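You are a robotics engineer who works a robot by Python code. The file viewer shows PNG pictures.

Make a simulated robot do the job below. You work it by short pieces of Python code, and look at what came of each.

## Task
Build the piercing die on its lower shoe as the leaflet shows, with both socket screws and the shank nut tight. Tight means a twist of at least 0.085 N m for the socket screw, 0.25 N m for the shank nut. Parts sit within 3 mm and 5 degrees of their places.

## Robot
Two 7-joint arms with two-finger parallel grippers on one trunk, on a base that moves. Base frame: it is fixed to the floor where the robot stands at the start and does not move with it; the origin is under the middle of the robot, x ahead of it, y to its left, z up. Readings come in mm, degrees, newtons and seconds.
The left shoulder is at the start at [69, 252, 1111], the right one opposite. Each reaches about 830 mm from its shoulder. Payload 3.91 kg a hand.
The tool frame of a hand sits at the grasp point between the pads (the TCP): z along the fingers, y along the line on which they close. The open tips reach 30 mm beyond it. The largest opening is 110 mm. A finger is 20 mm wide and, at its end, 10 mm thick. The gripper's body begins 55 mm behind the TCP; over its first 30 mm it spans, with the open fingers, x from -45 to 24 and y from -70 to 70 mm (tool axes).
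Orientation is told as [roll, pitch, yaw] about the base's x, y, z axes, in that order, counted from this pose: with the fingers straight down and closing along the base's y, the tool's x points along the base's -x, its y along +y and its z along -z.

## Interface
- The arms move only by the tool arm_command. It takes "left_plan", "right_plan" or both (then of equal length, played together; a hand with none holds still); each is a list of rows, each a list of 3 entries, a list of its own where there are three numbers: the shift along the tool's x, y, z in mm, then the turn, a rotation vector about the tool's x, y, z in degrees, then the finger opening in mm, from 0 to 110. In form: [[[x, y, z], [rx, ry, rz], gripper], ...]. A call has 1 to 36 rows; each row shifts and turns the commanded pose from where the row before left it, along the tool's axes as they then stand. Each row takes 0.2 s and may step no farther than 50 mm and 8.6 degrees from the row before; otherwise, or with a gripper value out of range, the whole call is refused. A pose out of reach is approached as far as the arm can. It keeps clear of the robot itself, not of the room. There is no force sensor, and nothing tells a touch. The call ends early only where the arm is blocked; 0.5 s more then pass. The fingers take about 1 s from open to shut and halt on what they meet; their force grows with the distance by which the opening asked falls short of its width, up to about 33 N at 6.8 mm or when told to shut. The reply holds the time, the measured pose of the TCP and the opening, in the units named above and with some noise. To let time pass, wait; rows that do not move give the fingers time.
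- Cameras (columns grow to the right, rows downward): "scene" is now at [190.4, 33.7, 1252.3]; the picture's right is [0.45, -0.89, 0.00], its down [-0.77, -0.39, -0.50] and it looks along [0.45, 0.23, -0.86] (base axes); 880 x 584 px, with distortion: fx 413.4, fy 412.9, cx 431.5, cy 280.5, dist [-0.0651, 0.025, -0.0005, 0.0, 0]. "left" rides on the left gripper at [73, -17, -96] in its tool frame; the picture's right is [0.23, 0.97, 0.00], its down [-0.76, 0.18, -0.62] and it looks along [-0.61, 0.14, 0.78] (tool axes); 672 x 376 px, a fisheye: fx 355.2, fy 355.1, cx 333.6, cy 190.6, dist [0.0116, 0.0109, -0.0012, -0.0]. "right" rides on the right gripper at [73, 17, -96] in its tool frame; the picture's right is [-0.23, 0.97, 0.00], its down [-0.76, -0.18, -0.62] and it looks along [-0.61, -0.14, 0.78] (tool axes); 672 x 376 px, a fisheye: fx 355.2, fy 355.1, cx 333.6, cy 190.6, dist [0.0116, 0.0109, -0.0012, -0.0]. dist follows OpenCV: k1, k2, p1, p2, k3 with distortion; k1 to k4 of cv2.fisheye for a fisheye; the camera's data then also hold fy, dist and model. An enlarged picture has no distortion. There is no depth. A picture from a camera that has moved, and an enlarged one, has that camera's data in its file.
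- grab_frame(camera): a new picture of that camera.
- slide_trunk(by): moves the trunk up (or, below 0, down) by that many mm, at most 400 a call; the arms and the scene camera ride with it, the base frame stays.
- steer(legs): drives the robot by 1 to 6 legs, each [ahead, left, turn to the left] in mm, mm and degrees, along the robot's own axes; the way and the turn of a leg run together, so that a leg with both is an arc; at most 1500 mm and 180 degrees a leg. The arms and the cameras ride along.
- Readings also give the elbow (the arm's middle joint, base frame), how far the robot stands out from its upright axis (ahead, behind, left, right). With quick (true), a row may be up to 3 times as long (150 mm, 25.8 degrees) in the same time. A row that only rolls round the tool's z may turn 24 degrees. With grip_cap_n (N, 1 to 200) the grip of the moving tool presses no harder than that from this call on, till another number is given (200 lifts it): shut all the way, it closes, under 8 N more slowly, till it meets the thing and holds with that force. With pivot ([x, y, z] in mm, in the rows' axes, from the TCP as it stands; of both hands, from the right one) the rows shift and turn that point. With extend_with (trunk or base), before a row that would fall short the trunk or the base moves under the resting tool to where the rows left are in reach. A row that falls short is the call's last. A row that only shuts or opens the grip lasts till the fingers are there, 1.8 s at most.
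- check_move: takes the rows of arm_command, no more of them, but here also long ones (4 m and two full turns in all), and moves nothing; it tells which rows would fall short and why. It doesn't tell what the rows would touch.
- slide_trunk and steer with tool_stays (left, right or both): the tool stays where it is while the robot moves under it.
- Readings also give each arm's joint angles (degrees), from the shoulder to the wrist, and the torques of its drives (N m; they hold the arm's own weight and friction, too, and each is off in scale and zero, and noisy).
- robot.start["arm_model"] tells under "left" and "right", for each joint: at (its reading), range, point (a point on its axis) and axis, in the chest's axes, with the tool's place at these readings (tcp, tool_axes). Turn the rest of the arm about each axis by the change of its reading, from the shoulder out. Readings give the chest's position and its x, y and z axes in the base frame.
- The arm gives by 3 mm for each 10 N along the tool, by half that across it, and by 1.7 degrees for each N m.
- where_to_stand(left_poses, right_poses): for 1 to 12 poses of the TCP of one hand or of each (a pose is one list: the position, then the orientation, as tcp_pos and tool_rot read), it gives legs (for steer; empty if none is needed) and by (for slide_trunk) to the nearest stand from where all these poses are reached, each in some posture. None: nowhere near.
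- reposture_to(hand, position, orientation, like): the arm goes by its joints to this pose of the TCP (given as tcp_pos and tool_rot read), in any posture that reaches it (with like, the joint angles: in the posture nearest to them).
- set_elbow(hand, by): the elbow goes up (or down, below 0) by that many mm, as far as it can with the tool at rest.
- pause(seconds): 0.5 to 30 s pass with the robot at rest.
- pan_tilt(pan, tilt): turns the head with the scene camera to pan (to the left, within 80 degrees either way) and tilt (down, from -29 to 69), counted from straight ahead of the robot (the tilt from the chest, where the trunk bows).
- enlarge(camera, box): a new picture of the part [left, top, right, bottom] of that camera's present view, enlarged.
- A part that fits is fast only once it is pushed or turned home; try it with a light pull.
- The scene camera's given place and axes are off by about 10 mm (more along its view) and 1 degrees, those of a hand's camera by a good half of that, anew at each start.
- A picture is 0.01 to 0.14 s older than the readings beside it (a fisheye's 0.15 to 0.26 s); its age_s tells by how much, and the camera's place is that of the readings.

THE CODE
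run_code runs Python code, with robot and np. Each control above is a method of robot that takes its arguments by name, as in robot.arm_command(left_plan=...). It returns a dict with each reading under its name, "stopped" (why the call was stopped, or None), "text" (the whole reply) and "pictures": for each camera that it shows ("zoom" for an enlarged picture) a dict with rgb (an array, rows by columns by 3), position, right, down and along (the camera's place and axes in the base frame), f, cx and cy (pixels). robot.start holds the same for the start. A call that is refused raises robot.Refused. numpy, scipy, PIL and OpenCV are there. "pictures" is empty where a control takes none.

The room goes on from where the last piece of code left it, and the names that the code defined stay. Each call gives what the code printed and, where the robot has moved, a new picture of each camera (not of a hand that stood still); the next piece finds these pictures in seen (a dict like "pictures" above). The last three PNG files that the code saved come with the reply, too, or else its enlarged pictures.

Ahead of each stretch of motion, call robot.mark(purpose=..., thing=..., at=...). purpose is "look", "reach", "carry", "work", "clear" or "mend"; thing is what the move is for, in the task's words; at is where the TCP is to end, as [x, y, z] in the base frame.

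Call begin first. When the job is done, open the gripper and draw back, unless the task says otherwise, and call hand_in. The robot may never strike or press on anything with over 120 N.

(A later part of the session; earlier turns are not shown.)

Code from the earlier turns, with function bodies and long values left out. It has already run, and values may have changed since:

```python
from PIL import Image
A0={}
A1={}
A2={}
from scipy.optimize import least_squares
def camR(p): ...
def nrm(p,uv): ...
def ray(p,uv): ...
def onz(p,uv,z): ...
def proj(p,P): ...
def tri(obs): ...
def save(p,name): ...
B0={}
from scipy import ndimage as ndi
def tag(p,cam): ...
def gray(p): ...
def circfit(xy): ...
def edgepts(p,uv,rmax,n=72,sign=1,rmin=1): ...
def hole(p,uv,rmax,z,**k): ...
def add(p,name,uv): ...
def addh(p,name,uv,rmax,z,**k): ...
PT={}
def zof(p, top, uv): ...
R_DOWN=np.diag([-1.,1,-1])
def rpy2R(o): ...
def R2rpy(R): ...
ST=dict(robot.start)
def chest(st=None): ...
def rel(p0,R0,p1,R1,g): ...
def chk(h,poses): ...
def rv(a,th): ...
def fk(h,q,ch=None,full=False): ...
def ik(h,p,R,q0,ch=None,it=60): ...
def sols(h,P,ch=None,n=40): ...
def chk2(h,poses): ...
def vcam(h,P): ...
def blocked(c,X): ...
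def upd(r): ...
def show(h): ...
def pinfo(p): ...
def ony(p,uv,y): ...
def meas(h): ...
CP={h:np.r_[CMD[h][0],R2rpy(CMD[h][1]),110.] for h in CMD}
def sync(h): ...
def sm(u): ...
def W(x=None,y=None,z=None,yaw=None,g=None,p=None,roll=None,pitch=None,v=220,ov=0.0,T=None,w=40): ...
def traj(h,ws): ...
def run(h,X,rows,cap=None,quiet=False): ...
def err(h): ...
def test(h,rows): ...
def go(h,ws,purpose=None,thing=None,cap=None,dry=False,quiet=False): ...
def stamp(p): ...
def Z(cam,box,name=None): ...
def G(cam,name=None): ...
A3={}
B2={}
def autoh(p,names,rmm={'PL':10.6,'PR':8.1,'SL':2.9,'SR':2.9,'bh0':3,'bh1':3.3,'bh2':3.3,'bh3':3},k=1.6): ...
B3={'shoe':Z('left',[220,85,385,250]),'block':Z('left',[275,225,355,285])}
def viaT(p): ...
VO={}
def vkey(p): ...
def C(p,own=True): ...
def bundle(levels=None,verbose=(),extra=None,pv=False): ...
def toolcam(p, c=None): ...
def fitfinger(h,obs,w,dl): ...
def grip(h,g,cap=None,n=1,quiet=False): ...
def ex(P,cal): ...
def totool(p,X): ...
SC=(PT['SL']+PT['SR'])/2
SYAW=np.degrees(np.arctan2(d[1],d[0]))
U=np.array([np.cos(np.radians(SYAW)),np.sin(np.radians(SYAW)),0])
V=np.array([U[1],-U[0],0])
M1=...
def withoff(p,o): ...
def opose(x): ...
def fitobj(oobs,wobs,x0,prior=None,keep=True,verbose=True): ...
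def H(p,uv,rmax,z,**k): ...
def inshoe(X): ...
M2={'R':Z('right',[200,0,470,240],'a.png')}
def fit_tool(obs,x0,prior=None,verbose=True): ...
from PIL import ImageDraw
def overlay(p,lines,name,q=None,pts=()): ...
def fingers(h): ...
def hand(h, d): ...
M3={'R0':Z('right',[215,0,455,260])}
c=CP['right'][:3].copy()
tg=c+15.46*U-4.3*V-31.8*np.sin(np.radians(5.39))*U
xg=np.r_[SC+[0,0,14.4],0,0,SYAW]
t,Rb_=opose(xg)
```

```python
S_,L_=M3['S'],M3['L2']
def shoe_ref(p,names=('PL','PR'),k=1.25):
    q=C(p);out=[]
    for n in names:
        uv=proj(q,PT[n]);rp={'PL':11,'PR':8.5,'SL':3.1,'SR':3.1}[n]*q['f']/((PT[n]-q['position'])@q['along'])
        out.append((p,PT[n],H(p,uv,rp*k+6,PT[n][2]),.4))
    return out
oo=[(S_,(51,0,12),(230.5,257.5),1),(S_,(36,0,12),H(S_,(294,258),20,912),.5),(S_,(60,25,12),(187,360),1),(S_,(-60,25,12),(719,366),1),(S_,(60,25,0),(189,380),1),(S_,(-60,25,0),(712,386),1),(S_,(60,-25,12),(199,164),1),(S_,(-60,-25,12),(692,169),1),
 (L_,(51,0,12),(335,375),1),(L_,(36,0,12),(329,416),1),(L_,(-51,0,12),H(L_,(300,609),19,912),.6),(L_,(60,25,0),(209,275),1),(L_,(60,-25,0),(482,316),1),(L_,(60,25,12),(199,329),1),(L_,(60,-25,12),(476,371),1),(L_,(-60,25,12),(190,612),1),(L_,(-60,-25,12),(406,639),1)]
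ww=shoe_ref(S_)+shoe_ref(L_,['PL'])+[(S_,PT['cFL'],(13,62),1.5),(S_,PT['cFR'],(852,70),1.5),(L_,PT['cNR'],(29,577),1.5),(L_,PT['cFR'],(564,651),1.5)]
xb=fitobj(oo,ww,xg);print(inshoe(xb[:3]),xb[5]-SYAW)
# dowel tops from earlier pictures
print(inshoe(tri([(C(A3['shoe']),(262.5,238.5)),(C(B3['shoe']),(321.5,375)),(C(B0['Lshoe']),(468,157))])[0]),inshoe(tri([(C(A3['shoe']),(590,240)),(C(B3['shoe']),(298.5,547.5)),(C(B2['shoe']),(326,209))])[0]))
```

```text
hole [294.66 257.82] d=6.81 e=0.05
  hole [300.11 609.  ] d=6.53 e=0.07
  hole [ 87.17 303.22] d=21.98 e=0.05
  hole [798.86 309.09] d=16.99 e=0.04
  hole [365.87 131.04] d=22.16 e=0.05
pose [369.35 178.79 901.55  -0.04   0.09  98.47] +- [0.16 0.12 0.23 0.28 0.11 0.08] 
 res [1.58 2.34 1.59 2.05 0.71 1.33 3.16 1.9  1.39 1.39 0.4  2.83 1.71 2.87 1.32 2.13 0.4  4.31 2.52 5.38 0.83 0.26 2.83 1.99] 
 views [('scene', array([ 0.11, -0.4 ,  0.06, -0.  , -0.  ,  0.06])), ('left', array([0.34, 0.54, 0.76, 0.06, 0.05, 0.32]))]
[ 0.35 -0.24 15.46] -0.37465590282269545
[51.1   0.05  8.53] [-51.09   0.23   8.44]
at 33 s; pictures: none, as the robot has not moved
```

```python
def seg(A,B,n=12,pol=0):
    A=np.array(A,float);B=np.array(B,float);u=np.linspace(0.06,0.94,n)[:,None];P=A+(B-A)*u
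    return lambda c,par:(P,np.tile((B-A)/np.linalg.norm(B-A),(n,1)))
def val(v,par): return par[v] if isinstance(v,str) else (v(par) if callable(v) else v)
def circ(cx,cy,z,r,n=32,arc=None):
    """arc: (from,to) degrees counted from the direction towards the camera"""
    def g(c,par):
        x,y,zz,rr=[val(v,par) for v in (cx,cy,z,r)]
        a0=np.arctan2(c[1]-y,c[0]-x);a=a0+(np.radians(np.linspace(*arc,n)) if arc else np.linspace(0,2*np.pi,n,endpoint=False))
        return np.c_[x+rr*np.cos(a),y+rr*np.sin(a),np.full(n,zz)],np.c_[-np.sin(a),np.cos(a),np.zeros(n)]
    return g
def cyl(cx,cy,z0,z1,r,n=12,sides=(1,-1)):
    def g(c,par):
        x,y,rr=[val(v,par) for v in (cx,cy,r)];d=np.hypot(c[0]-x,c[1]-y);a0=np.arctan2(c[1]-y,c[0]-x);b=np.arccos(rr/d);zs=np.linspace(val(z0,par),val(z1,par),n)
        P=np.concatenate([np.c_[np.full(n,x+rr*np.cos(a0+s*b)),np.full(n,y+rr*np.sin(a0+s*b)),zs] for s in sides])
        return P,np.tile([0,0,1.],(len(P),1))
    return g
def img3(p):
    if 'g' not in p: p['g']=[ndi.gaussian_filter(np.sqrt(p['rgb'][...,i].astype(float)+4)*16,0.9) for i in range(3)]
    return p['g']
def findedge(p,uv,nn,rad):
    s=np.arange(-rad-1,rad+1.01,0.25);Q=uv[:,None]+s[None,:,None]*nn[:,None];tt=np.c_[-nn[:,1],nn[:,0]]
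    G_=0
    for ch in img3(p):
        v=sum(ndi.map_coordinates(ch,[Q[...,1]+k*tt[:,1:2],Q[...,0]+k*tt[:,0:1]],order=1,mode='nearest') for k in(-1.5,0,1.5))/3
        G_=G_+(np.gradient(ndi.gaussian_filter1d(v,2,axis=1),axis=1)*4)**2
    G_=np.sqrt(G_/3);Gw=G_*np.exp(-0.5*(s/(1.2*rad))**2);Gw[:,:4]=0;Gw[:,-4:]=0;i=Gw.argmax(1);k=np.arange(len(uv))
    for _ in range(3): i=np.clip(i+(G_[k,np.minimum(i+1,len(s)-1)]>G_[k,i])-1*(G_[k,i-1]>G_[k,i]),1,len(s)-2)
    h_,w_=p['rgb'].shape[:2];ok=(G_[k,i]>1.0)&(uv[:,0]>3)&(uv[:,0]<w_-4)&(uv[:,1]>3)&(uv[:,1]<h_-4)&(abs(s[i])<rad)
    return uv+s[i][:,None]*nn,ok
def efit(items,x0,prior=None,par={},rads=(10,5,2.5),name=None,verbose=True,tool=False,keep=True,vsig=1.0):
    """items: (pic, 'o'|'w', [primitives]); 'o' = on the object, 'w' = in the shoe frame (z absolute). par: name->(value,sigma)"""
    x0=np.array(x0,float);prior=np.array(prior if prior is not None else [5,5,5,3,3,3],float);pn=list(par);k=6+len(pn)
    vs=[] if tool else list(dict.fromkeys(vkey(i[0]) for i in items))
    sg=np.r_[prior,[par[n][1] for n in pn],np.ravel([np.array([.6,.6,.6,.08,.08,.08] if v[0]=='scene' else [.9,.9,.9,.15,.15,.15])*vsig for v in vs])]
    m0=np.r_[x0,[par[n][0] for n in pn],np.zeros(6*len(vs))];x=m0.copy()
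    for j,v in enumerate(vs): x[k+6*j:k+6*j+6]=VO.get(v,np.zeros(6))
    Rs=np.stack([U,-V,[0,0,1]],1);ts=np.array([SC[0],SC[1],0])
    def model(x):
        pr=dict(zip(pn,x[6:k]));out=[]
        for p,kind,prims in items:
            if tool: q=toolcam(p);t,R=opose(x[:6]);t,R=R_DOWN@t,R_DOWN@R
            else:
                j=vs.index(vkey(p));q=withoff(p,x[k+6*j:k+6*j+6]);t,R=opose(x[:6]) if kind=='o' else (ts,Rs)
            c=R.T@(q['position']-t);PTs=[g(c,pr) for g in prims];P=np.concatenate([a for a,b in PTs]);T=np.concatenate([b for a,b in PTs])
            uv=proj(q,P@R.T+t);d=proj(q,(P+0.05*T)@R.T+t)-uv;d/=np.linalg.norm(d,axis=1)[:,None];out.append((uv,np.c_[-d[:,1],d[:,0]]))
        return out
    for rad in rads:
        E=[findedge(it[0],uv,nn,rad) for it,(uv,nn) in zip(items,model(x))]
        def f(x): return np.concatenate([(((uv-e)*nn).sum(1)*ok)/1.0 for (uv,nn),(e,ok) in zip(model(x),E)]+[(x-m0)/sg])
        o=least_squares(f,x,loss='cauchy',f_scale=max(0.7,rad/5),x_scale=sg,max_nfev=25);x=o.x
    sd=np.sqrt(np.diag(np.linalg.pinv(o.jac.T@o.jac)));M=model(x)
    if keep:
        for j,v in enumerate(vs): VO[v]=x[k+6*j:k+6*j+6].copy()
    st=[];ims={}
    for it,(uv,nn),(e,ok) in zip(items,M,E):
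        r=np.abs(((uv-e)*nn).sum(1));good=ok&(r<1.2);st.append('%s/%s %d/%d'%(it[0]['cam'][0],it[1],good.sum(),len(r)))
        im=ims.setdefault(id(it[0]),Image.fromarray(it[0]['rgb']).convert('RGB'));d=ImageDraw.Draw(im)
        for (u,v),g in zip(uv,good): d.ellipse([u-1,v-1,u+1,v+1],fill='lime' if g else 'red')
    if name:
        for im,n in zip(ims.values(),name): im.save(n+'.png')
    pr=dict(zip(pn,x[6:k]))
    if verbose:
        print('pose',x[:6],'+-',sd[:6],{n:(round(float(pr[n]),2),round(float(s),2)) for n,s in zip(pn,sd[6:k])},st)
        if not tool: print('  in shoe frame',inshoe(x[:3]),'dyaw %.2f'%(x[5]-SYAW),' views',[(v[0][0],x[k+6*j:k+6*j+6]) for j,v in enumerate(vs)])
    return x[:6],pr
ZS=float(SC[2])
PLc=circ(88,0,ZS,11.0);PRc=circ(-88,0,ZS,8.5)
def rect(a,b,z,n=12): return [seg((a,b,z),(-a,b,z),n),seg((a,-b,z),(-a,-b,z),n),seg((a,b,z),(a,-b,z),n),seg((-a,b,z),(-a,-b,z),n)]
SHOE=rect(115,70,ZS,20)
# object frame of the block: x along U, y along -V
blkS=[circ(51,0,12,3.25,16),circ(36,0,12,3.5,16),seg((60,25,12),(22,25,12)),seg((-60,25,12),(-35,25,12)),seg((60,-25,12),(25,-25,12)),seg((60,25,12),(60,-25,12)),seg((-60,25,12),(-60,-25,12)),seg((60,25,0),(15,25,0)),seg((-60,25,0),(-15,25,0))]
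blkL=[circ(51,0,12,3.25,16),circ(36,0,12,3.5,16),circ(-51,0,12,3.25,16),seg((60,25,12),(22,25,12)),seg((60,-25,12),(22,-25,12)),seg((60,25,12),(60,-25,12)),seg((-60,25,12),(-60,-25,12)),seg((60,25,0),(60,-25,0))]
xb,_=efit([(S_,'o',blkS),(S_,'w',[PLc,PRc]+SHOE),(L_,'o',blkL),(L_,'w',[PLc]+SHOE),(M3['L'],'w',SHOE)],xb,name='ab')
```

```text
pose [369.73 179.1  901.81   0.55   0.05  98.45] +- [0.08 0.11 0.09 0.21 0.05 0.06] {} ['s/o 106/116', 's/w 50/144', 'l/o 87/108', 'l/w 68/112', 'l/w 66/80']
  in shoe frame [ 0.59  0.18 15.72] dyaw -0.39  views [('s', array([ 0.21, -9.34,  1.74, -1.22, -0.  ,  0.2 ])), ('l', array([0.62, 1.06, 1.05, 0.14, 0.08, 0.02]))]
at 33 s; pictures: a.png, b.png
```

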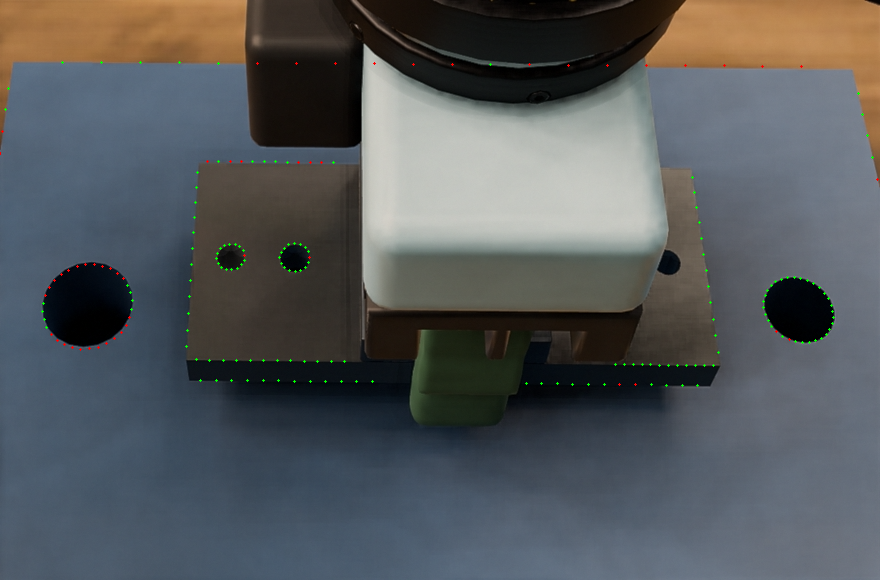

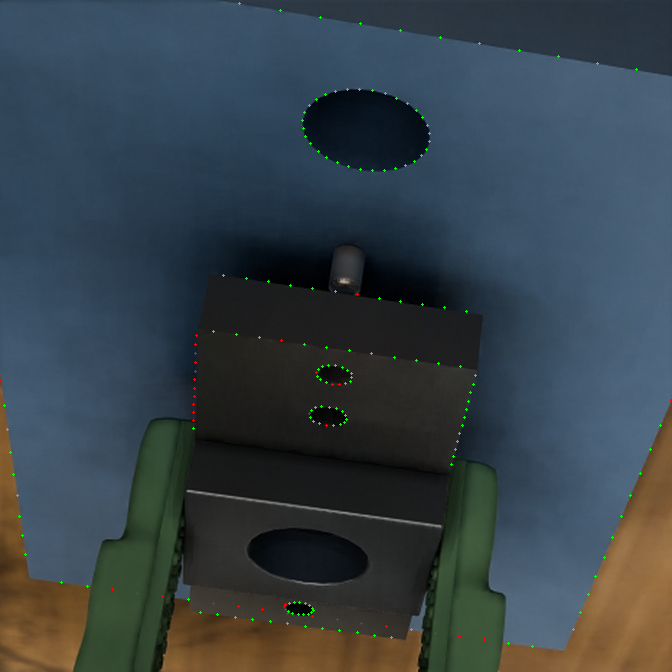

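```python
def efit(items,x0,prior=None,par={},rads=(10,5,2.5),name=None,verbose=True,tool=False,keep=True,vsig=1.0,fresh=False):
    x0=np.array(x0,float);prior=np.array(prior if prior is not None else [5,5,5,3,3,3],float);pn=list(par);k=6+len(pn)
    vs=[] if tool else list(dict.fromkeys(vkey(i[0]) for i in items))
    sg=np.r_[prior,[par[n][1] for n in pn],np.ravel([np.array([.7,.7,.7,.1,.1,.1] if v[0]=='scene' else [.9,.9,.9,.15,.15,.15])*vsig for v in vs])]
    m0=np.r_[x0,[par[n][0] for n in pn],np.zeros(6*len(vs))];x=m0.copy()
    if not fresh:
        for j,v in enumerate(vs): x[k+6*j:k+6*j+6]=VO.get(v,np.zeros(6))
    Rs=np.stack([U,-V,[0,0,1]],1);ts=np.array([SC[0],SC[1],0])
    def model(x):
        pr=dict(zip(pn,x[6:k]));out=[]
        for p,kind,prims in items:
            if tool: q=toolcam(p);t,R=opose(x[:6]);t,R=R_DOWN@t,R_DOWN@R
            else:
                j=vs.index(vkey(p));q=withoff(p,x[k+6*j:k+6*j+6]);t,R=opose(x[:6]) if kind=='o' else (ts,Rs)
            c=R.T@(q['position']-t);PTs=[g(c,pr) for g in prims];P=np.concatenate([a for a,b in PTs]);T=np.concatenate([b for a,b in PTs])
            uu=proj(q,np.r_[P,P+0.05*T]@R.T+t);uv=uu[:len(P)];d=uu[len(P):]-uv;d/=np.linalg.norm(d,axis=1)[:,None];out.append((uv,np.c_[-d[:,1],d[:,0]]))
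        return out
    for rad in rads:
        E=[findedge(it[0],uv,nn,rad) for it,(uv,nn) in zip(items,model(x))];okk=np.concatenate([ok for e,ok in E])
        def res(x): return np.concatenate([((uv-e)*nn).sum(1) for (uv,nn),(e,ok) in zip(model(x),E)])
        r0=res(x);J=np.stack([(res(x+np.eye(len(x))[i]*1e-3)-r0)/1e-3 for i in range(len(x))],1);dx=np.zeros(len(x))
        for sc in np.geomspace(rad,max(0.6,rad/8),12):
            w=okk/(1+((r0+J@dx)/sc)**2)**2/1.5**2
            A=J.T@(J*w[:,None])+np.diag(1/sg**2);dx=np.linalg.solve(A,-J.T@(w*r0)-(x-m0)/sg**2)
        x=x+dx
    sd=np.sqrt(np.diag(np.linalg.inv(A)));M=model(x)
    if keep:
        for j,v in enumerate(vs): VO[v]=x[k+6*j:k+6*j+6].copy()
    st=[];ims={}
    for it,(uv,nn),(e,ok) in zip(items,M,E):
        r=np.abs(((uv-e)*nn).sum(1));good=ok&(r<1.2);st.append('%s/%s %d/%d'%(it[0]['cam'][0],it[1],good.sum(),ok.sum()))
        im=ims.setdefault(id(it[0]),Image.fromarray(it[0]['rgb']).convert('RGB'));d=ImageDraw.Draw(im)
        for (u,v),g in zip(uv,good):
            if abs(u)<5000 and abs(v)<5000: d.ellipse([u-1,v-1,u+1,v+1],fill='lime' if g else 'red')
    if name:
        for im,n in zip(ims.values(),name):
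            if n!='-': im.save(n+'.png')
    pr=dict(zip(pn,x[6:k]))
    if verbose:
        print('pose',x[:6],'+-',sd[:6],{n:(round(float(pr[n]),2),round(float(s),2)) for n,s in zip(pn,sd[6:k])},st)
        if not tool: print('  in shoe frame',inshoe(x[:3]),'dyaw %.2f'%(x[5]-SYAW),' views',[(v[0][0],x[k+6*j:k+6*j+6]) for j,v in enumerate(vs)])
    return x[:6],pr
def seg(A,B,n=12):
    def g(c,par):
        a=np.array([val(v,par) for v in A],float);b=np.array([val(v,par) for v in B],float);u=np.linspace(0.06,0.94,n)[:,None]
        return a+(b-a)*u,np.tile((b-a)/np.linalg.norm(b-a),(n,1))
    return g
SHp=[seg(('a1','b1',0),('a2','b1',0),20),seg(('a1','b2',0),('a2','b2',0),20),seg(('a1','b1',0),('a1','b2',0),20),seg(('a2','b1',0),('a2','b2',0),20),circ(88,0,0,'rL'),circ(-88,0,0,'rR'),circ('s',0,0,3.05,12),circ(lambda p:-p['s'],0,0,3.05,12)]
pics=[A3['shoe'],A1['shoe'],B3['shoe'],A0['shoe'],A2['shoe'],B0['Lshoe'],B2['shoe']]
xs,pr=efit([(p,'o',SHp) for p in pics],[*SC,0,0,SYAW],prior=[1,1,1,.3,.3,.3],par=dict(a1=(115,1),a2=(-115,1),b1=(70,1),b2=(-70,1),rL=(11,.3),rR=(8.5,.3),s=(36,.2)),name='abc',rads=(8,4,2.5,2.5))
```

```text
pose [369.48 178.57 886.22  -0.01   0.01  98.84] +- [0.37 0.37 0.37 0.11 0.07 0.05] {'a1': (115.08, 0.09), 'a2': (-115.05, 0.08), 'b1': (70.09, 0.09), 'b2': (-70.05, 0.1), 'rL': (10.9, 0.04), 'rR': (8.4, 0.04), 's': (36.0, 0.07)} ['s/o 168/168', 's/o 166/166', 'l/o 167/168', 's/o 154/157', 's/o 168/168', 'l/o 137/137', 'r/o 94/94']
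  in shoe frame [ 0.11 -0.15  0.12] dyaw -0.01  views [('s', array([ 0.04, -0.  , -0.13, -0.02,  0.02,  0.01])), ('s', array([-0.08, -0.01,  0.3 ,  0.  , -0.01, -0.  ])), ('l', array([ 0.06,  0.45, -0.06, -0.05,  0.06,  0.05])), ('s', array([-0.11,  0.1 ,  0.05, -0.02, -0.  , -0.02])), ('s', array([-0.13, -0.03, -0.14, -0.02, -0.03,  0.  ])), ('l', array([-0.06, -0.5 , -0.1 ,  0.08, -0.03,  0.03])), ('r', array([-0.39,  0.24,  0.46, -0.06, -0.06, -0.01]))]
at 33 s; pictures: a.png, b.png, c.png
```

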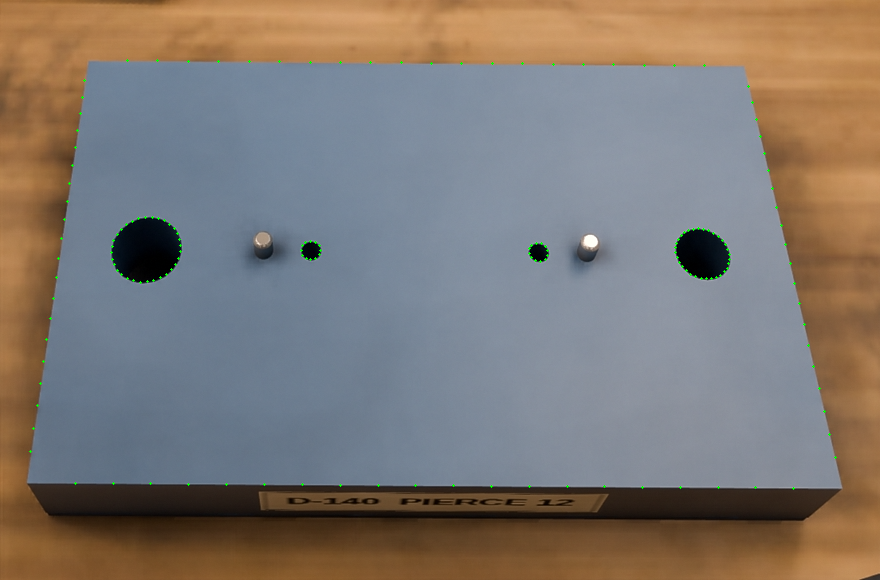

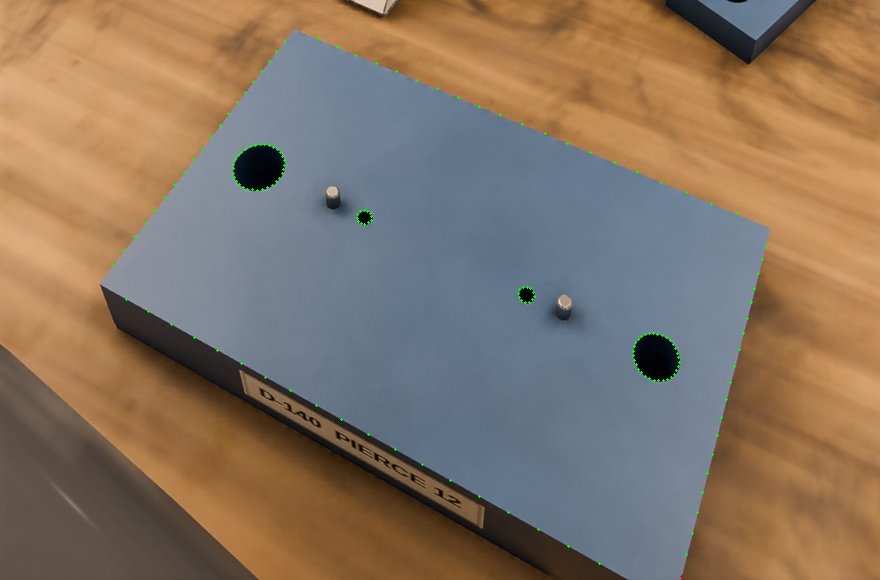

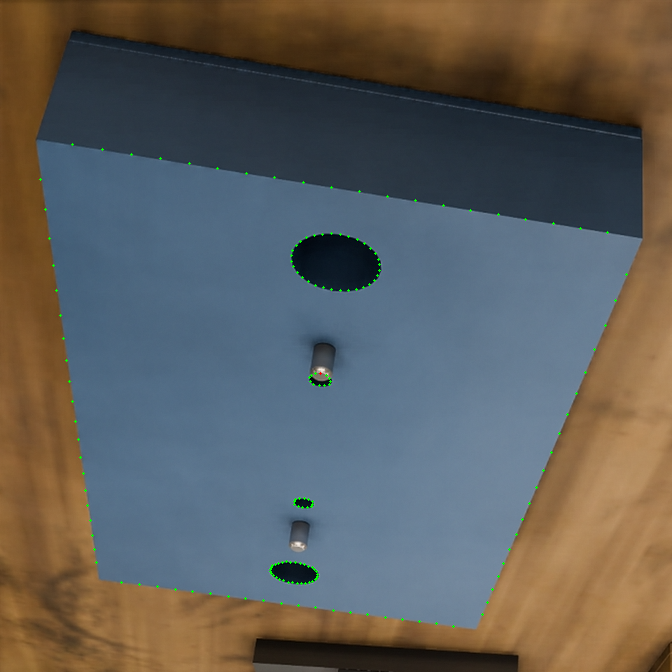

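```python
PLc=circ(88,0,ZS,10.9);PRc=circ(-88,0,ZS,8.4)
SHOE=rect(115.05,70.05,ZS,20)
SH0=rect(115.05,70.05,0,20)+[circ(88,0,0,10.9),circ(-88,0,0,8.4)]
M3['S2']=Z('scene',[325,315,605,480])
xs,pr=efit([(p,'o',SH0) for p in (M3['S2'],S_,L_,M3['L'])],[*SC,0,0,SYAW],prior=[1,1,.1,.05,.05,.5],name='ab',rads=(8,4,2.5,2.5),fresh=True)
xb,_=efit([(S_,'o',blkS),(S_,'w',[PLc,PRc]+SHOE),(M3['S2'],'w',[PLc,PRc]+SHOE),(L_,'o',blkL),(L_,'w',[PLc]+SHOE),(M3['L'],'w',SHOE)],xb,name='--c')
```

```text
pose [369.27 178.76 886.09  -0.     0.01  98.85] +- [0.57 0.56 0.1  0.05 0.04 0.08] {} ['s/o 136/138', 's/o 82/84', 'l/o 75/83', 'l/o 102/112']
  in shoe frame [ 0.33 -0.32  0.  ] dyaw 0.00  views [('s', array([-0.22,  0.08, -0.06, -0.03, -0.03, -0.  ])), ('l', array([0.33, 0.31, 0.62, 0.05, 0.08, 0.  ]))]
pose [368.62 178.87 901.86   0.2    0.08  98.66] +- [0.11 0.11 0.11 0.24 0.08 0.09] {} ['s/o 108/116', 's/w 82/84', 's/w 136/138', 'l/o 49/62', 'l/w 69/70', 'l/w 67/69']
  in shoe frame [ 0.53 -0.95 15.77] dyaw -0.19  views [('s', array([-0.02, -0.06,  0.07, -0.01, -0.01, -0.  ])), ('l', array([0.53, 0.86, 0.86, 0.11, 0.09, 0.01]))]
at 33 s; pictures: a.png, b.png, c.png
```

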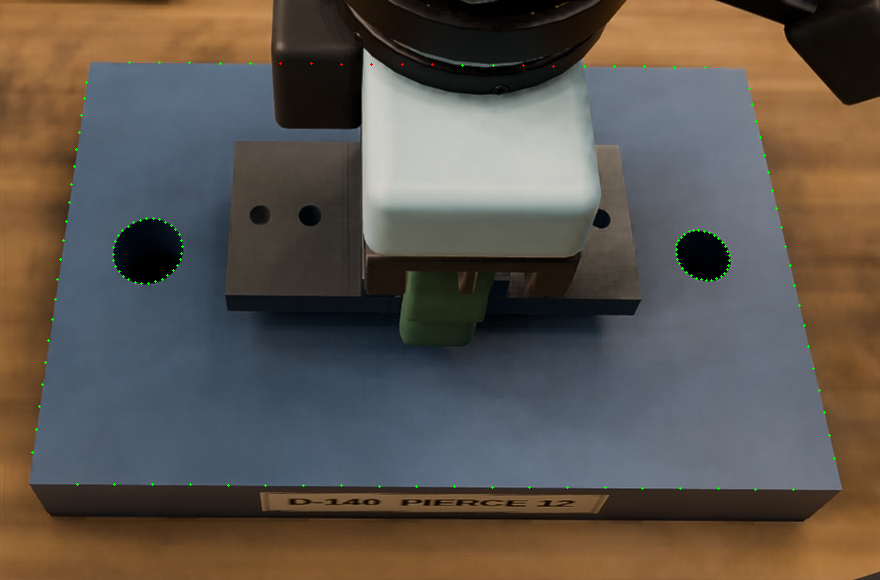

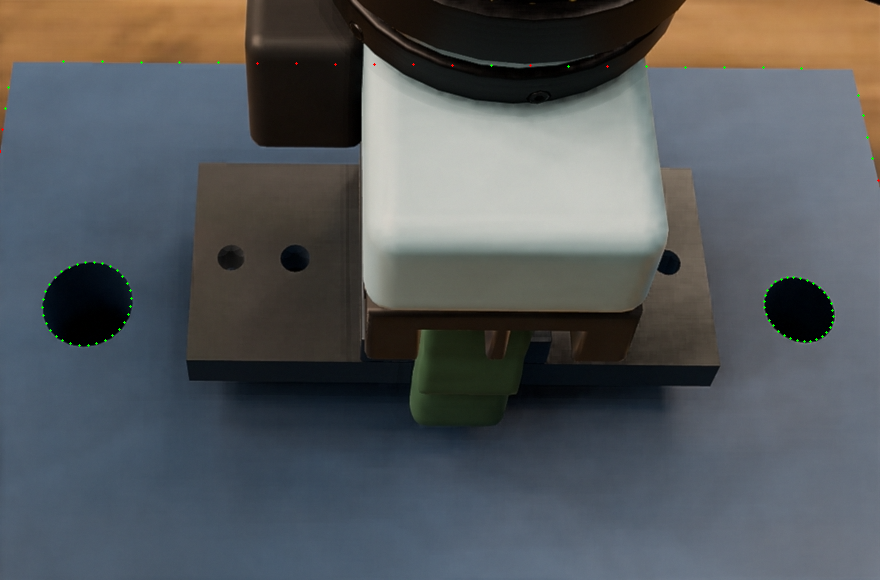

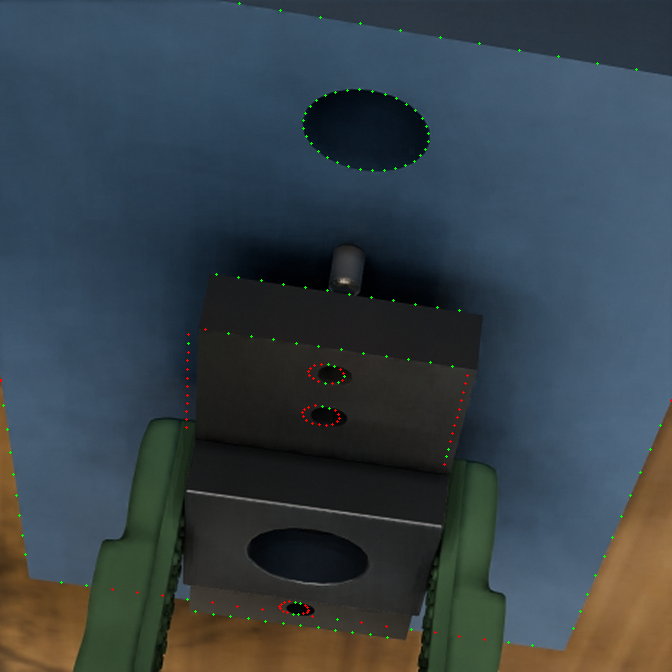

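```python
r=robot.pause(seconds=0.5);upd(r);show('right');print(err('right'))
S_=Z('scene',[350,325,570,440]);S_2=Z('scene',[325,315,605,480]);L_=Z('left',[255,125,335,245]);L_2=Z('left',[225,110,375,260]);Rr=Z('right',[255,0,335,50],'c.png')
print(S_['age_s'],L_['age_s'],L_['position'])
xb,_=efit([(S_,'o',blkS),(S_,'w',[PLc,PRc]+SHOE),(S_2,'w',[PLc,PRc]+SHOE),(L_,'o',blkL),(L_,'w',[PLc]+SHOE),(L_2,'w',SHOE)],xb,name='--b')
```

```text
right [369.1, 177.4, 931.4] [0.2, 0.2, 98.5] w 49.7 q [115.0, 29.7, -83.1, 129.2, 90.6, -96.1, 24.6] tau [16.38, 0.11, 9.49, 0.52, 0.06, -0.08, 0.07] stopped None t 33.1
[ 0.47  0.86 -2.1  -0.23  0.17 -0.35]
0.111 0.194 [ 317.   525.1 1099.3]
pose [368.97 179.23 901.32   0.17   0.24  98.52] +- [0.09 0.09 0.1  0.22 0.07 0.07] {} ['s/o 112/116', 's/w 83/84', 's/w 137/137', 'l/o 104/107', 'l/w 63/65', 'l/w 66/67']
  in shoe frame [ 0.84 -0.55 15.22] dyaw -0.33  views [('s', array([-0.1 , -0.07,  0.06, -0.01, -0.01, -0.  ])), ('l', array([0.4 , 0.96, 0.84, 0.1 , 0.1 , 0.01]))]
at 33 s; pictures: scene, c.png, b.png
```

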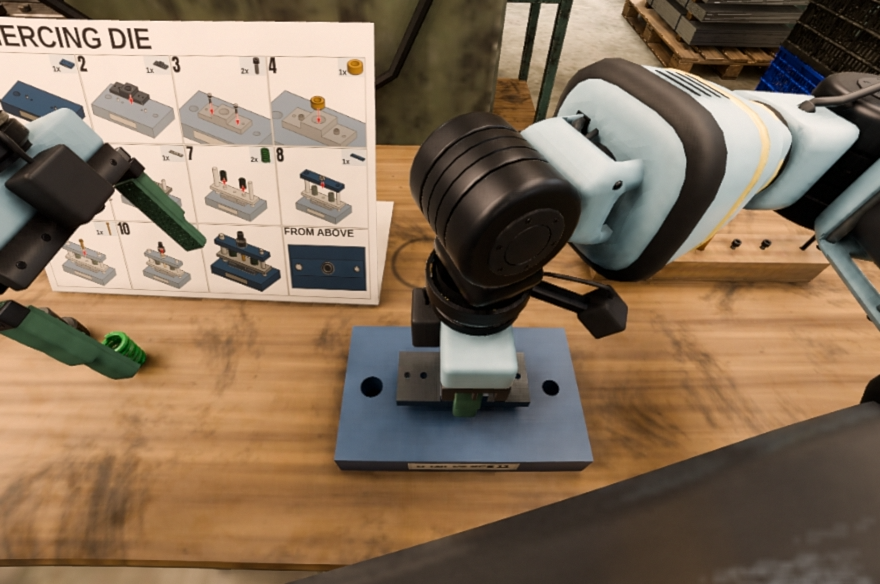

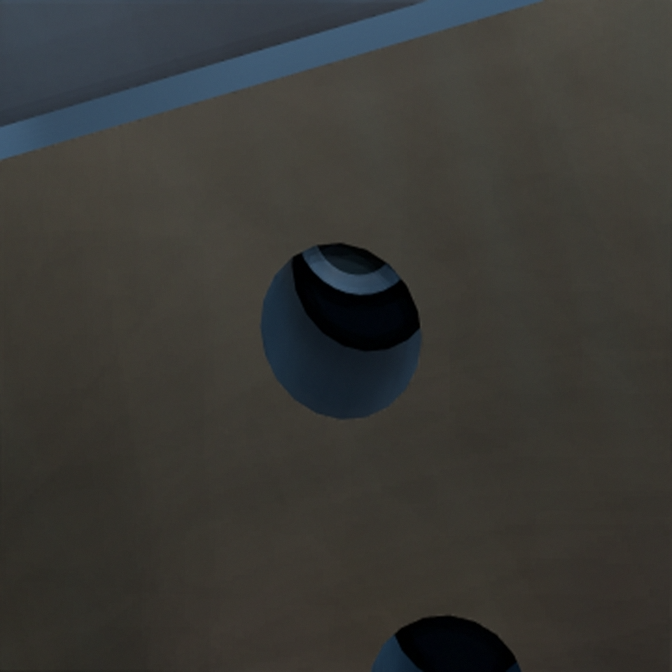

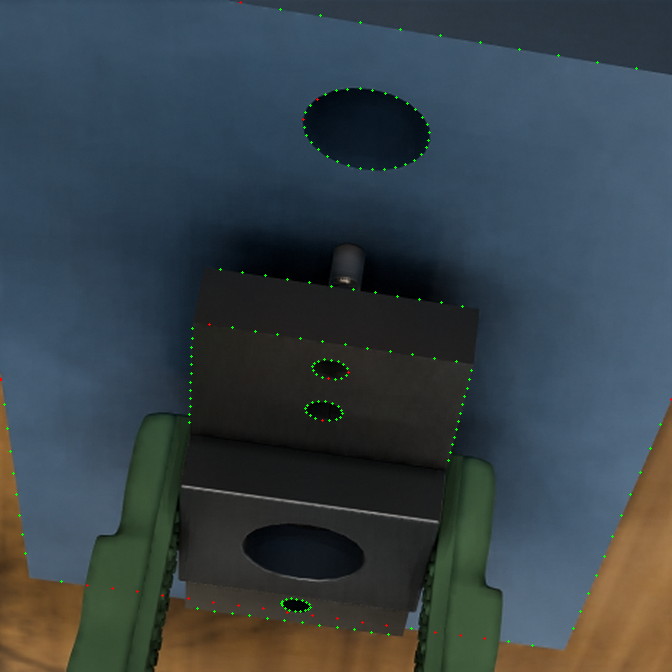

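```python
def go(h,ws,purpose=None,thing=None,cap=None,dry=False,quiet=False,settle=2):
    X,rows=traj(h,ws)
    if settle:
        X=np.r_[X,np.tile(X[-1],(settle,1))];rows=rows+[[[0,0,0],[0,0,0],rows[-1][2]]]*settle
    t=test(h,rows)
    if dry or 'every row' not in t:
        print(len(rows),'rows:',t)
        if dry: return X
        raise RuntimeError('not in reach')
    if purpose: robot.mark(purpose=purpose,thing=thing,at=[float(v) for v in X[-1,:3]])
    return run(h,X,rows,cap,quiet)
c=CP['right'].copy();tg=c[:3]-0.84*U+0.55*V
go('right',[W(p=tg[:2],z=c[2]-4,yaw=c[5]+0.33,pitch=c[4]-0.2,T=0.6),W(z=c[2]-15.7,T=1.0,ov=0.2)],'carry','die block')
def shoeviews():
    return Z('scene',[350,325,570,440]),Z('scene',[325,315,605,480]),Z('left',[255,125,335,245]),Z('left',[225,110,375,260])
S_,S_2,L_,L_2=shoeviews()
xb,_=efit([(S_,'o',blkS),(S_,'w',[PLc,PRc]+SHOE),(S_2,'w',[PLc,PRc]+SHOE),(L_,'o',blkL),(L_,'w',[PLc]+SHOE),(L_2,'w',SHOE)],[*SC,0,0,SYAW],name='a-b')
```

```text
right [371.4, 175.4, 926.5] [0.0, 0.1, 99.1] w 49.7 q [114.2, 30.1, -83.6, 129.1, 89.2, -95.8, 23.6] tau [10.2, -1.31, 3.48, 0.75, -0.09, 1.01, 0.1] stopped None t 35.2
  meas-cmd [ 2.1  -0.39  8.7  -0.3  -0.05 -0.08]
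pose [370.46 178.59 887.65  -0.84   0.53  99.64] +- [0.14 0.16 0.15 0.48 0.12 0.13] {} ['s/o 35/51', 's/w 82/87', 's/w 135/138', 'l/o 34/47', 'l/w 76/76', 'l/w 73/73']
  in shoe frame [-0.03  0.82  1.56] dyaw 0.79  views [('s', array([-0.07, -0.06, -0.  , -0.01, -0.01, -0.  ])), ('l', array([-0.57,  0.09, -0.28,  0.07, -0.07,  0.07]))]
at 35 s; pictures: scene, right, a.png, b.png
```

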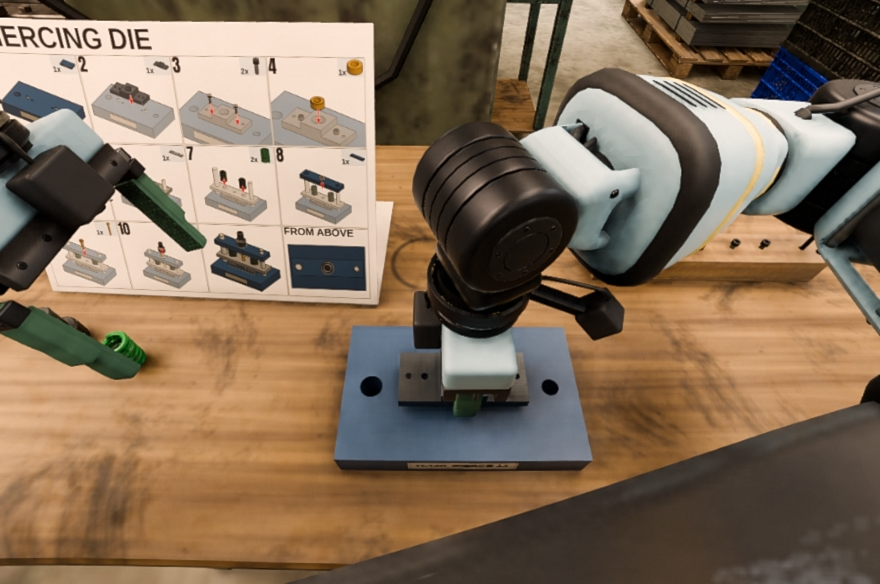

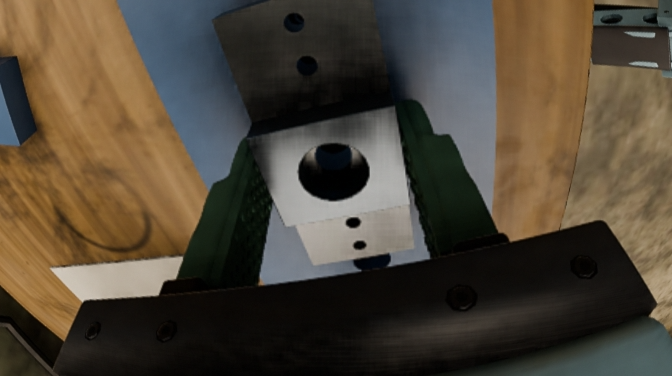

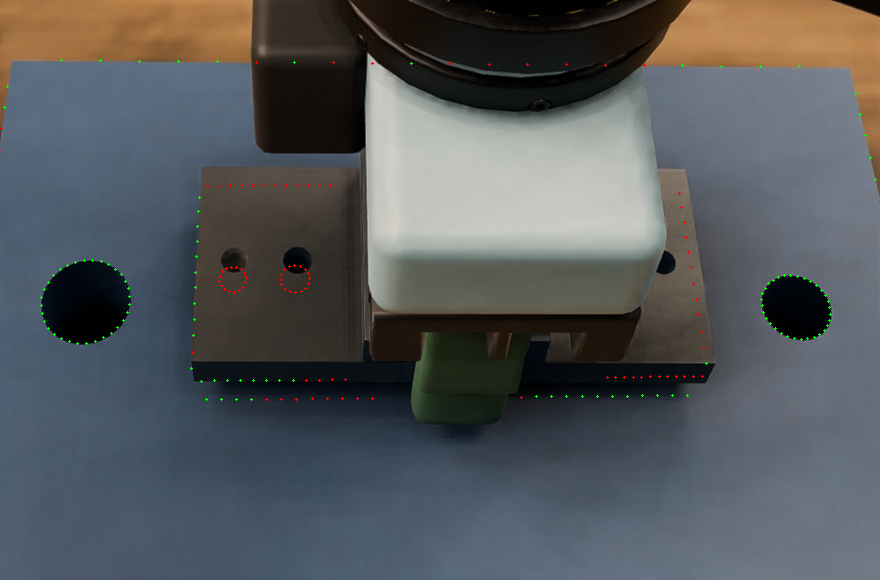

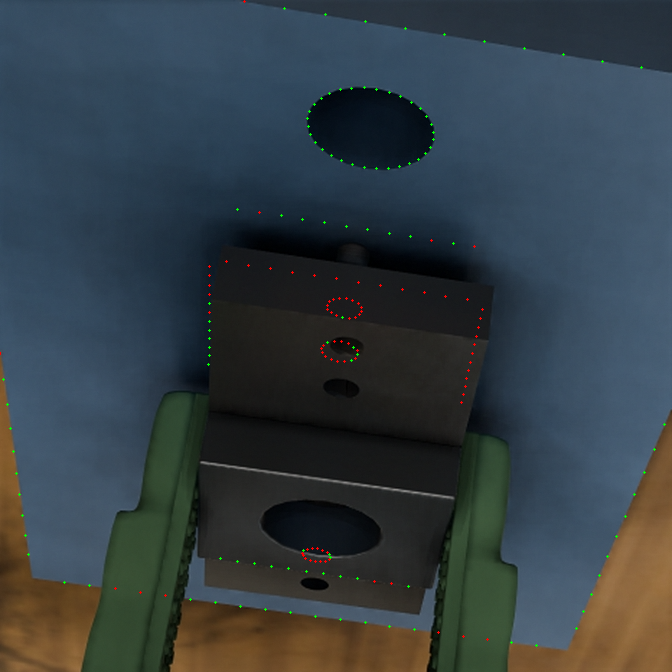

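```python
xb,_=efit([(S_,'o',blkS),(S_,'w',[PLc,PRc]+SHOE),(S_2,'w',[PLc,PRc]+SHOE),(L_,'o',blkL),(L_,'w',[PLc]+SHOE),(L_2,'w',SHOE)],[*(SC+[0.8,0,9.5]),0,0,SYAW],name='a-b')
Rr=Z('right',[255,0,335,50],'c.png')
```

```text
pose [371.28 178.34 894.99  -0.08  -0.01  99.04] +- [0.09 0.09 0.09 0.22 0.06 0.07] {} ['s/o 111/113', 's/w 82/87', 's/w 135/138', 'l/o 103/106', 'l/w 76/76', 'l/w 73/73']
  in shoe frame [-0.4   1.59  8.9 ] dyaw 0.19  views [('s', array([-0.08, -0.08, -0.01, -0.01, -0.01, -0.  ])), ('l', array([-0.58,  0.09, -0.3 ,  0.07, -0.06,  0.07]))]
at 35 s; pictures: a.png, b.png, c.png
```

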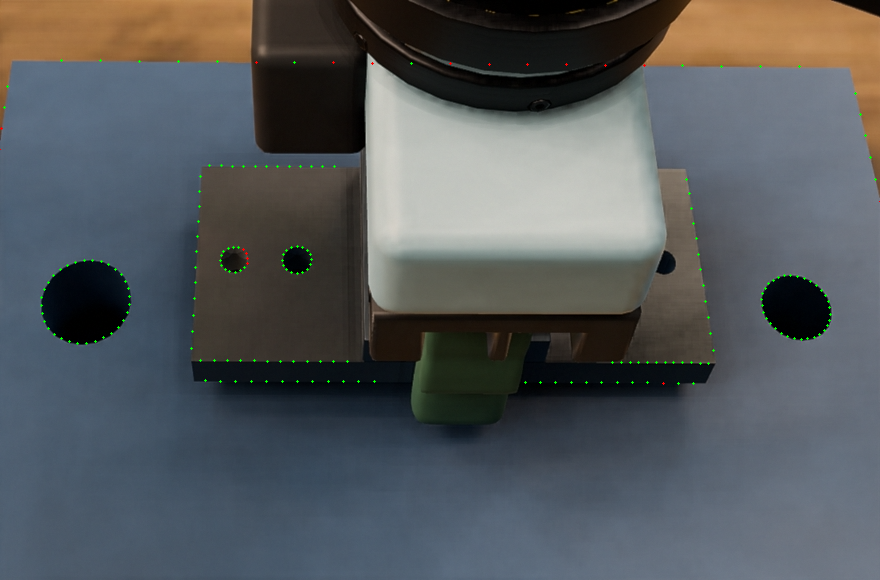

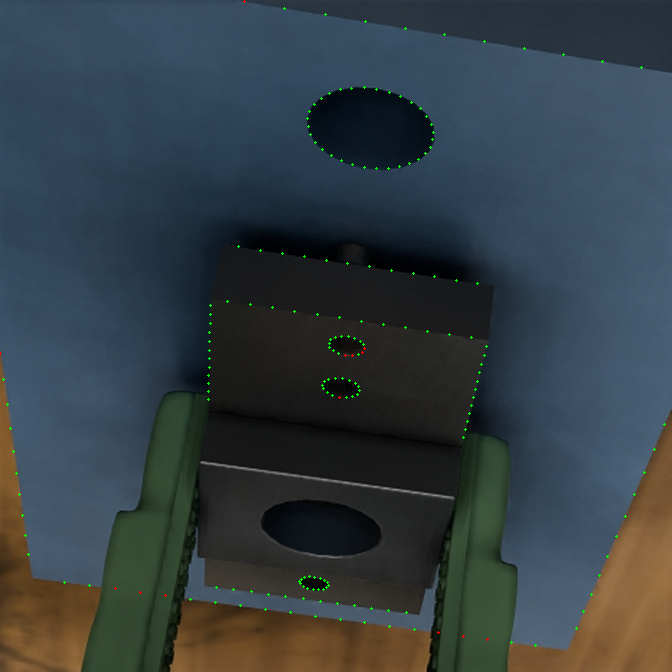

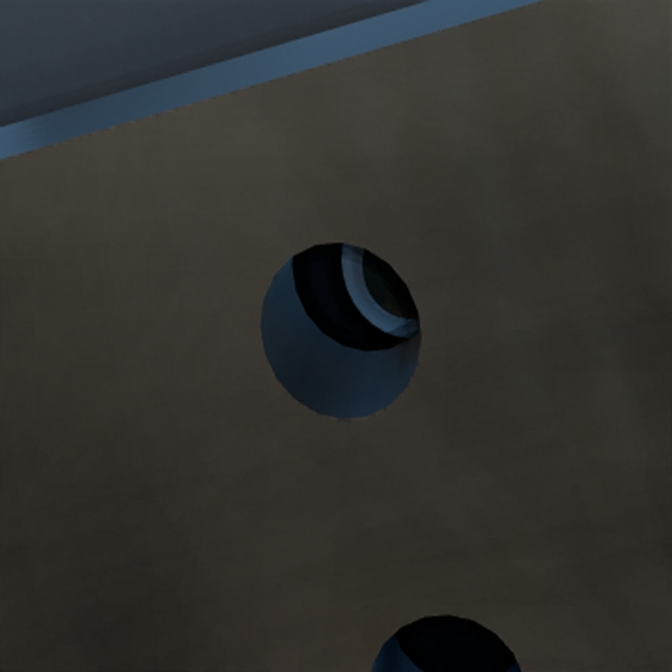

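```python
c=CP['right'].copy();tg=c[:3]+0.4*U-1.6*V
go('right',[W(z=c[2]+7.5,T=0.5),W(p=tg[:2],yaw=c[5]-0.15,T=0.6,ov=0.4)],'work','die block')
S_,S_2,L_,L_2=shoeviews()
dz=ST['right_tcp_pos'][2]-926.5
xb,_=efit([(S_,'o',blkS),(S_,'w',[PLc,PRc]+SHOE),(S_2,'w',[PLc,PRc]+SHOE),(L_,'o',blkL),(L_,'w',[PLc]+SHOE),(L_2,'w',SHOE)],[*(SC+[0.5,0,8.9+dz]),0,0,SYAW],name='--b')
```

```text
right [368.9, 177.2, 925.4] [0.2, 0.0, 99.0] w 49.7 q [114.1, 30.0, -83.5, 129.5, 89.2, -95.7, 24.2] tau [16.44, 0.24, 9.33, 0.25, 0.12, -0.03, 0.01] stopped None t 36.9
  meas-cmd [ 1.24  1.26  0.1  -0.23  0.17 -0.03]
pose [368.96 178.79 894.37   0.09  -0.08  98.93] +- [0.09 0.09 0.09 0.22 0.06 0.07] {} ['s/o 112/114', 's/w 81/81', 's/w 134/134', 'l/o 102/106', 'l/w 73/77', 'l/w 75/75']
  in shoe frame [ 0.4  -0.63  8.28] dyaw 0.08  views [('s', array([-0.1 , -0.1 ,  0.15, -0.01, -0.01, -0.  ])), ('l', array([0.5 , 0.46, 0.81, 0.08, 0.02, 0.13]))]
at 37 s; pictures: scene, b.png
```

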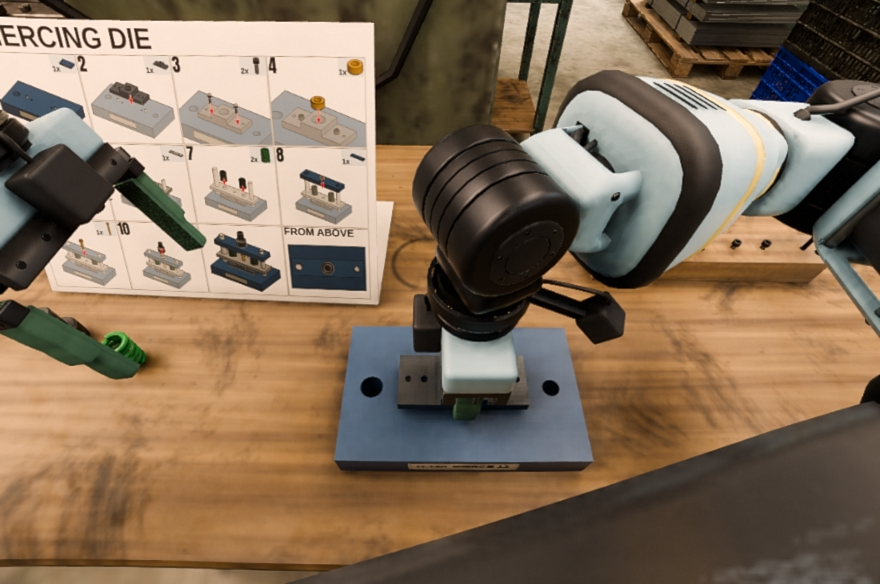

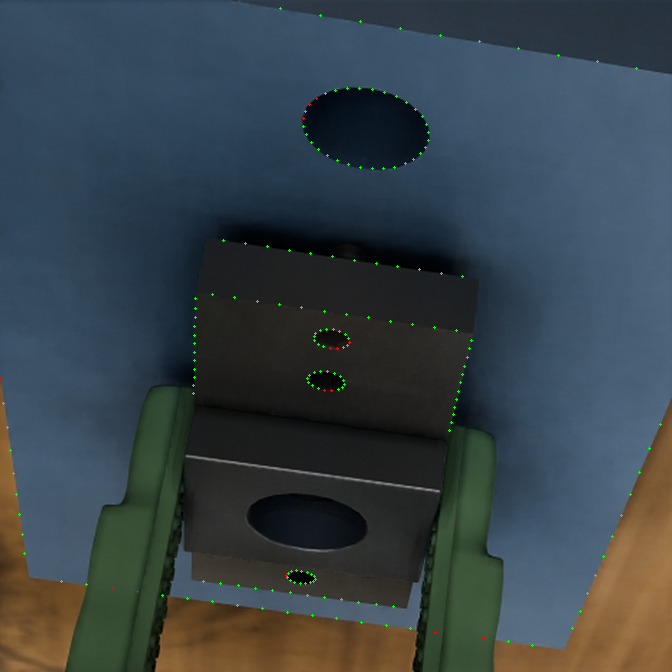

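```python
c=CP['right'].copy();tg=c[:3]-0.2*U+0.1*V
go('right',[W(p=tg[:2],z=c[2]-8.5,T=1.2)],'work','die block')
S_,S_2,L_,L_2=shoeviews()
dz=ST['right_tcp_pos'][2]-925.4
xb,_=efit([(S_,'o',blkS),(S_,'w',[PLc,PRc]+SHOE),(S_2,'w',[PLc,PRc]+SHOE),(L_,'o',blkL),(L_,'w',[PLc]+SHOE),(L_2,'w',SHOE)],[*(SC+[0,0,8.3+dz]),0,0,SYAW],name='--b')
```

```text
right [369.3, 176.9, 917.9] [0.0, 0.0, 99.0] w 49.7 q [113.2, 30.1, -84.4, 129.6, 87.7, -95.3, 24.2] tau [15.03, -1.71, 7.89, 1.17, 0.61, 0.01, 0.07] stopped None t 38.6
  meas-cmd [ 1.51  1.14  1.1  -0.2  -0.03 -0.03]
pose [369.31 178.66 886.06  -0.03  -0.01  98.86] +- [0.08 0.09 0.09 0.22 0.07 0.07] {} ['s/o 111/114', 's/w 80/84', 's/w 135/138', 'l/o 101/105', 'l/w 73/76', 'l/w 74/75']
  in shoe frame [ 0.22 -0.31 -0.03] dyaw 0.01  views [('s', array([-0.08, -0.06,  0.02, -0.02, -0.01, -0.  ])), ('l', array([0.43, 0.53, 0.78, 0.09, 0.02, 0.14]))]
at 39 s; pictures: scene, right, b.png
```

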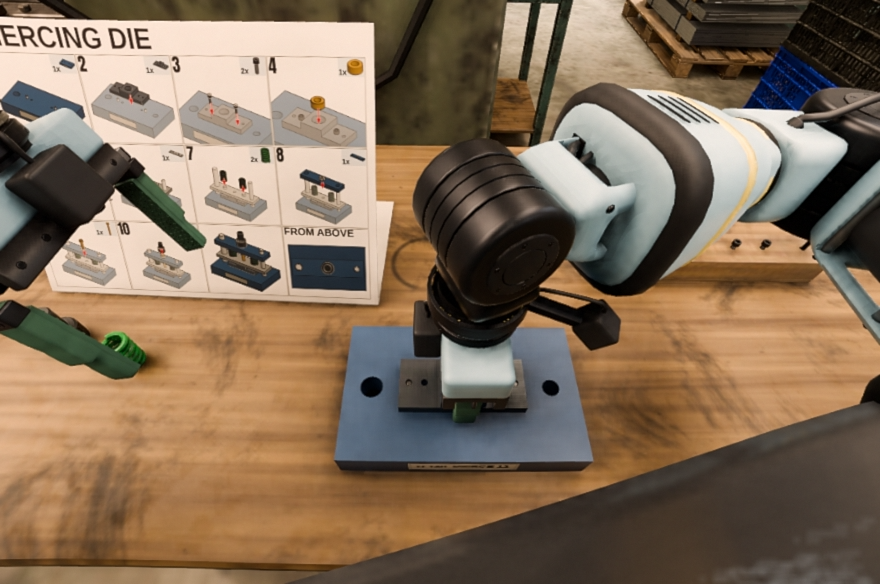

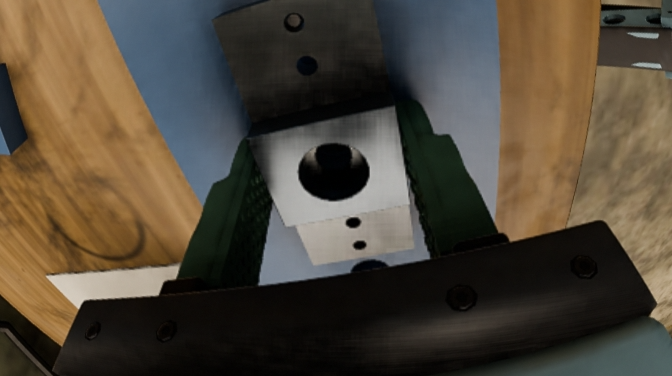

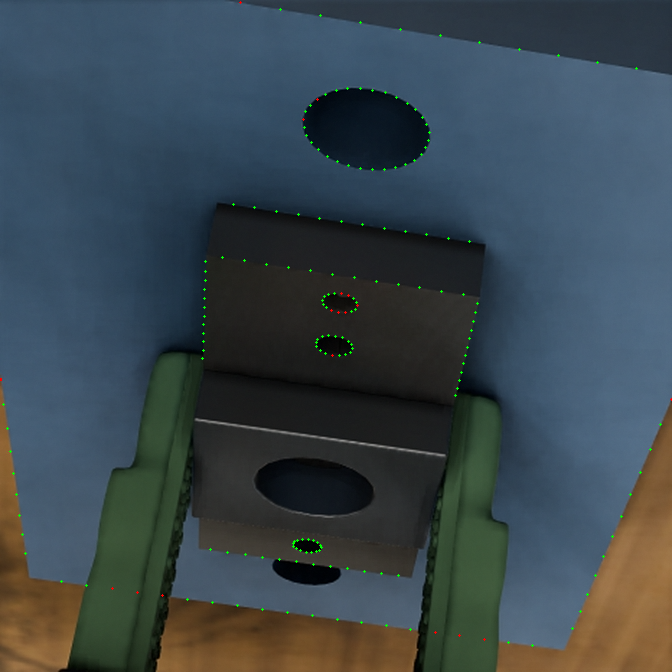

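```python
K1={'S':Z('scene',[425,375,505,435],'a.png'),'L':Z('left',[250,175,350,255],'b.png'),'R':Z('right',[200,0,470,280]),'R2':Z('right',[255,0,335,80]),'R3':Z('right',[310,195,400,280])}
blkR=[circ(51,0,12,3.25,16),circ(36,0,12,3.5,16),circ(-51,0,12,3.25,16),circ(-36,0,12,3.5,16),seg((-60,25,12),(-25,25,12)),seg((-60,-25,12),(-25,-25,12)),seg((60,25,12),(40,25,12)),seg((60,-25,12),(40,-25,12)),seg((60,25,12),(60,-25,12)),seg((-60,25,12),(-60,-25,12))]
K1['Rw']=Z('right',[60,0,600,300])
xh,_=efit([(K1[k],'o',blkR) for k in ('R','R2','R3')],[-1.8,0,-31.7,0,0,0],tool=True,name='c',rads=(14,6,3,2.5))
XB=xb.copy()
```

```text
pose [ -1.23   0.6  -30.     0.33  -0.95   0.24] +- [0.08 0.05 0.14 0.19 0.1  0.04] {} ['r/o 62/78', 'r/o 5/7', 'r/o 19/23']
at 39 s; pictures: a.png, b.png, c.png
```

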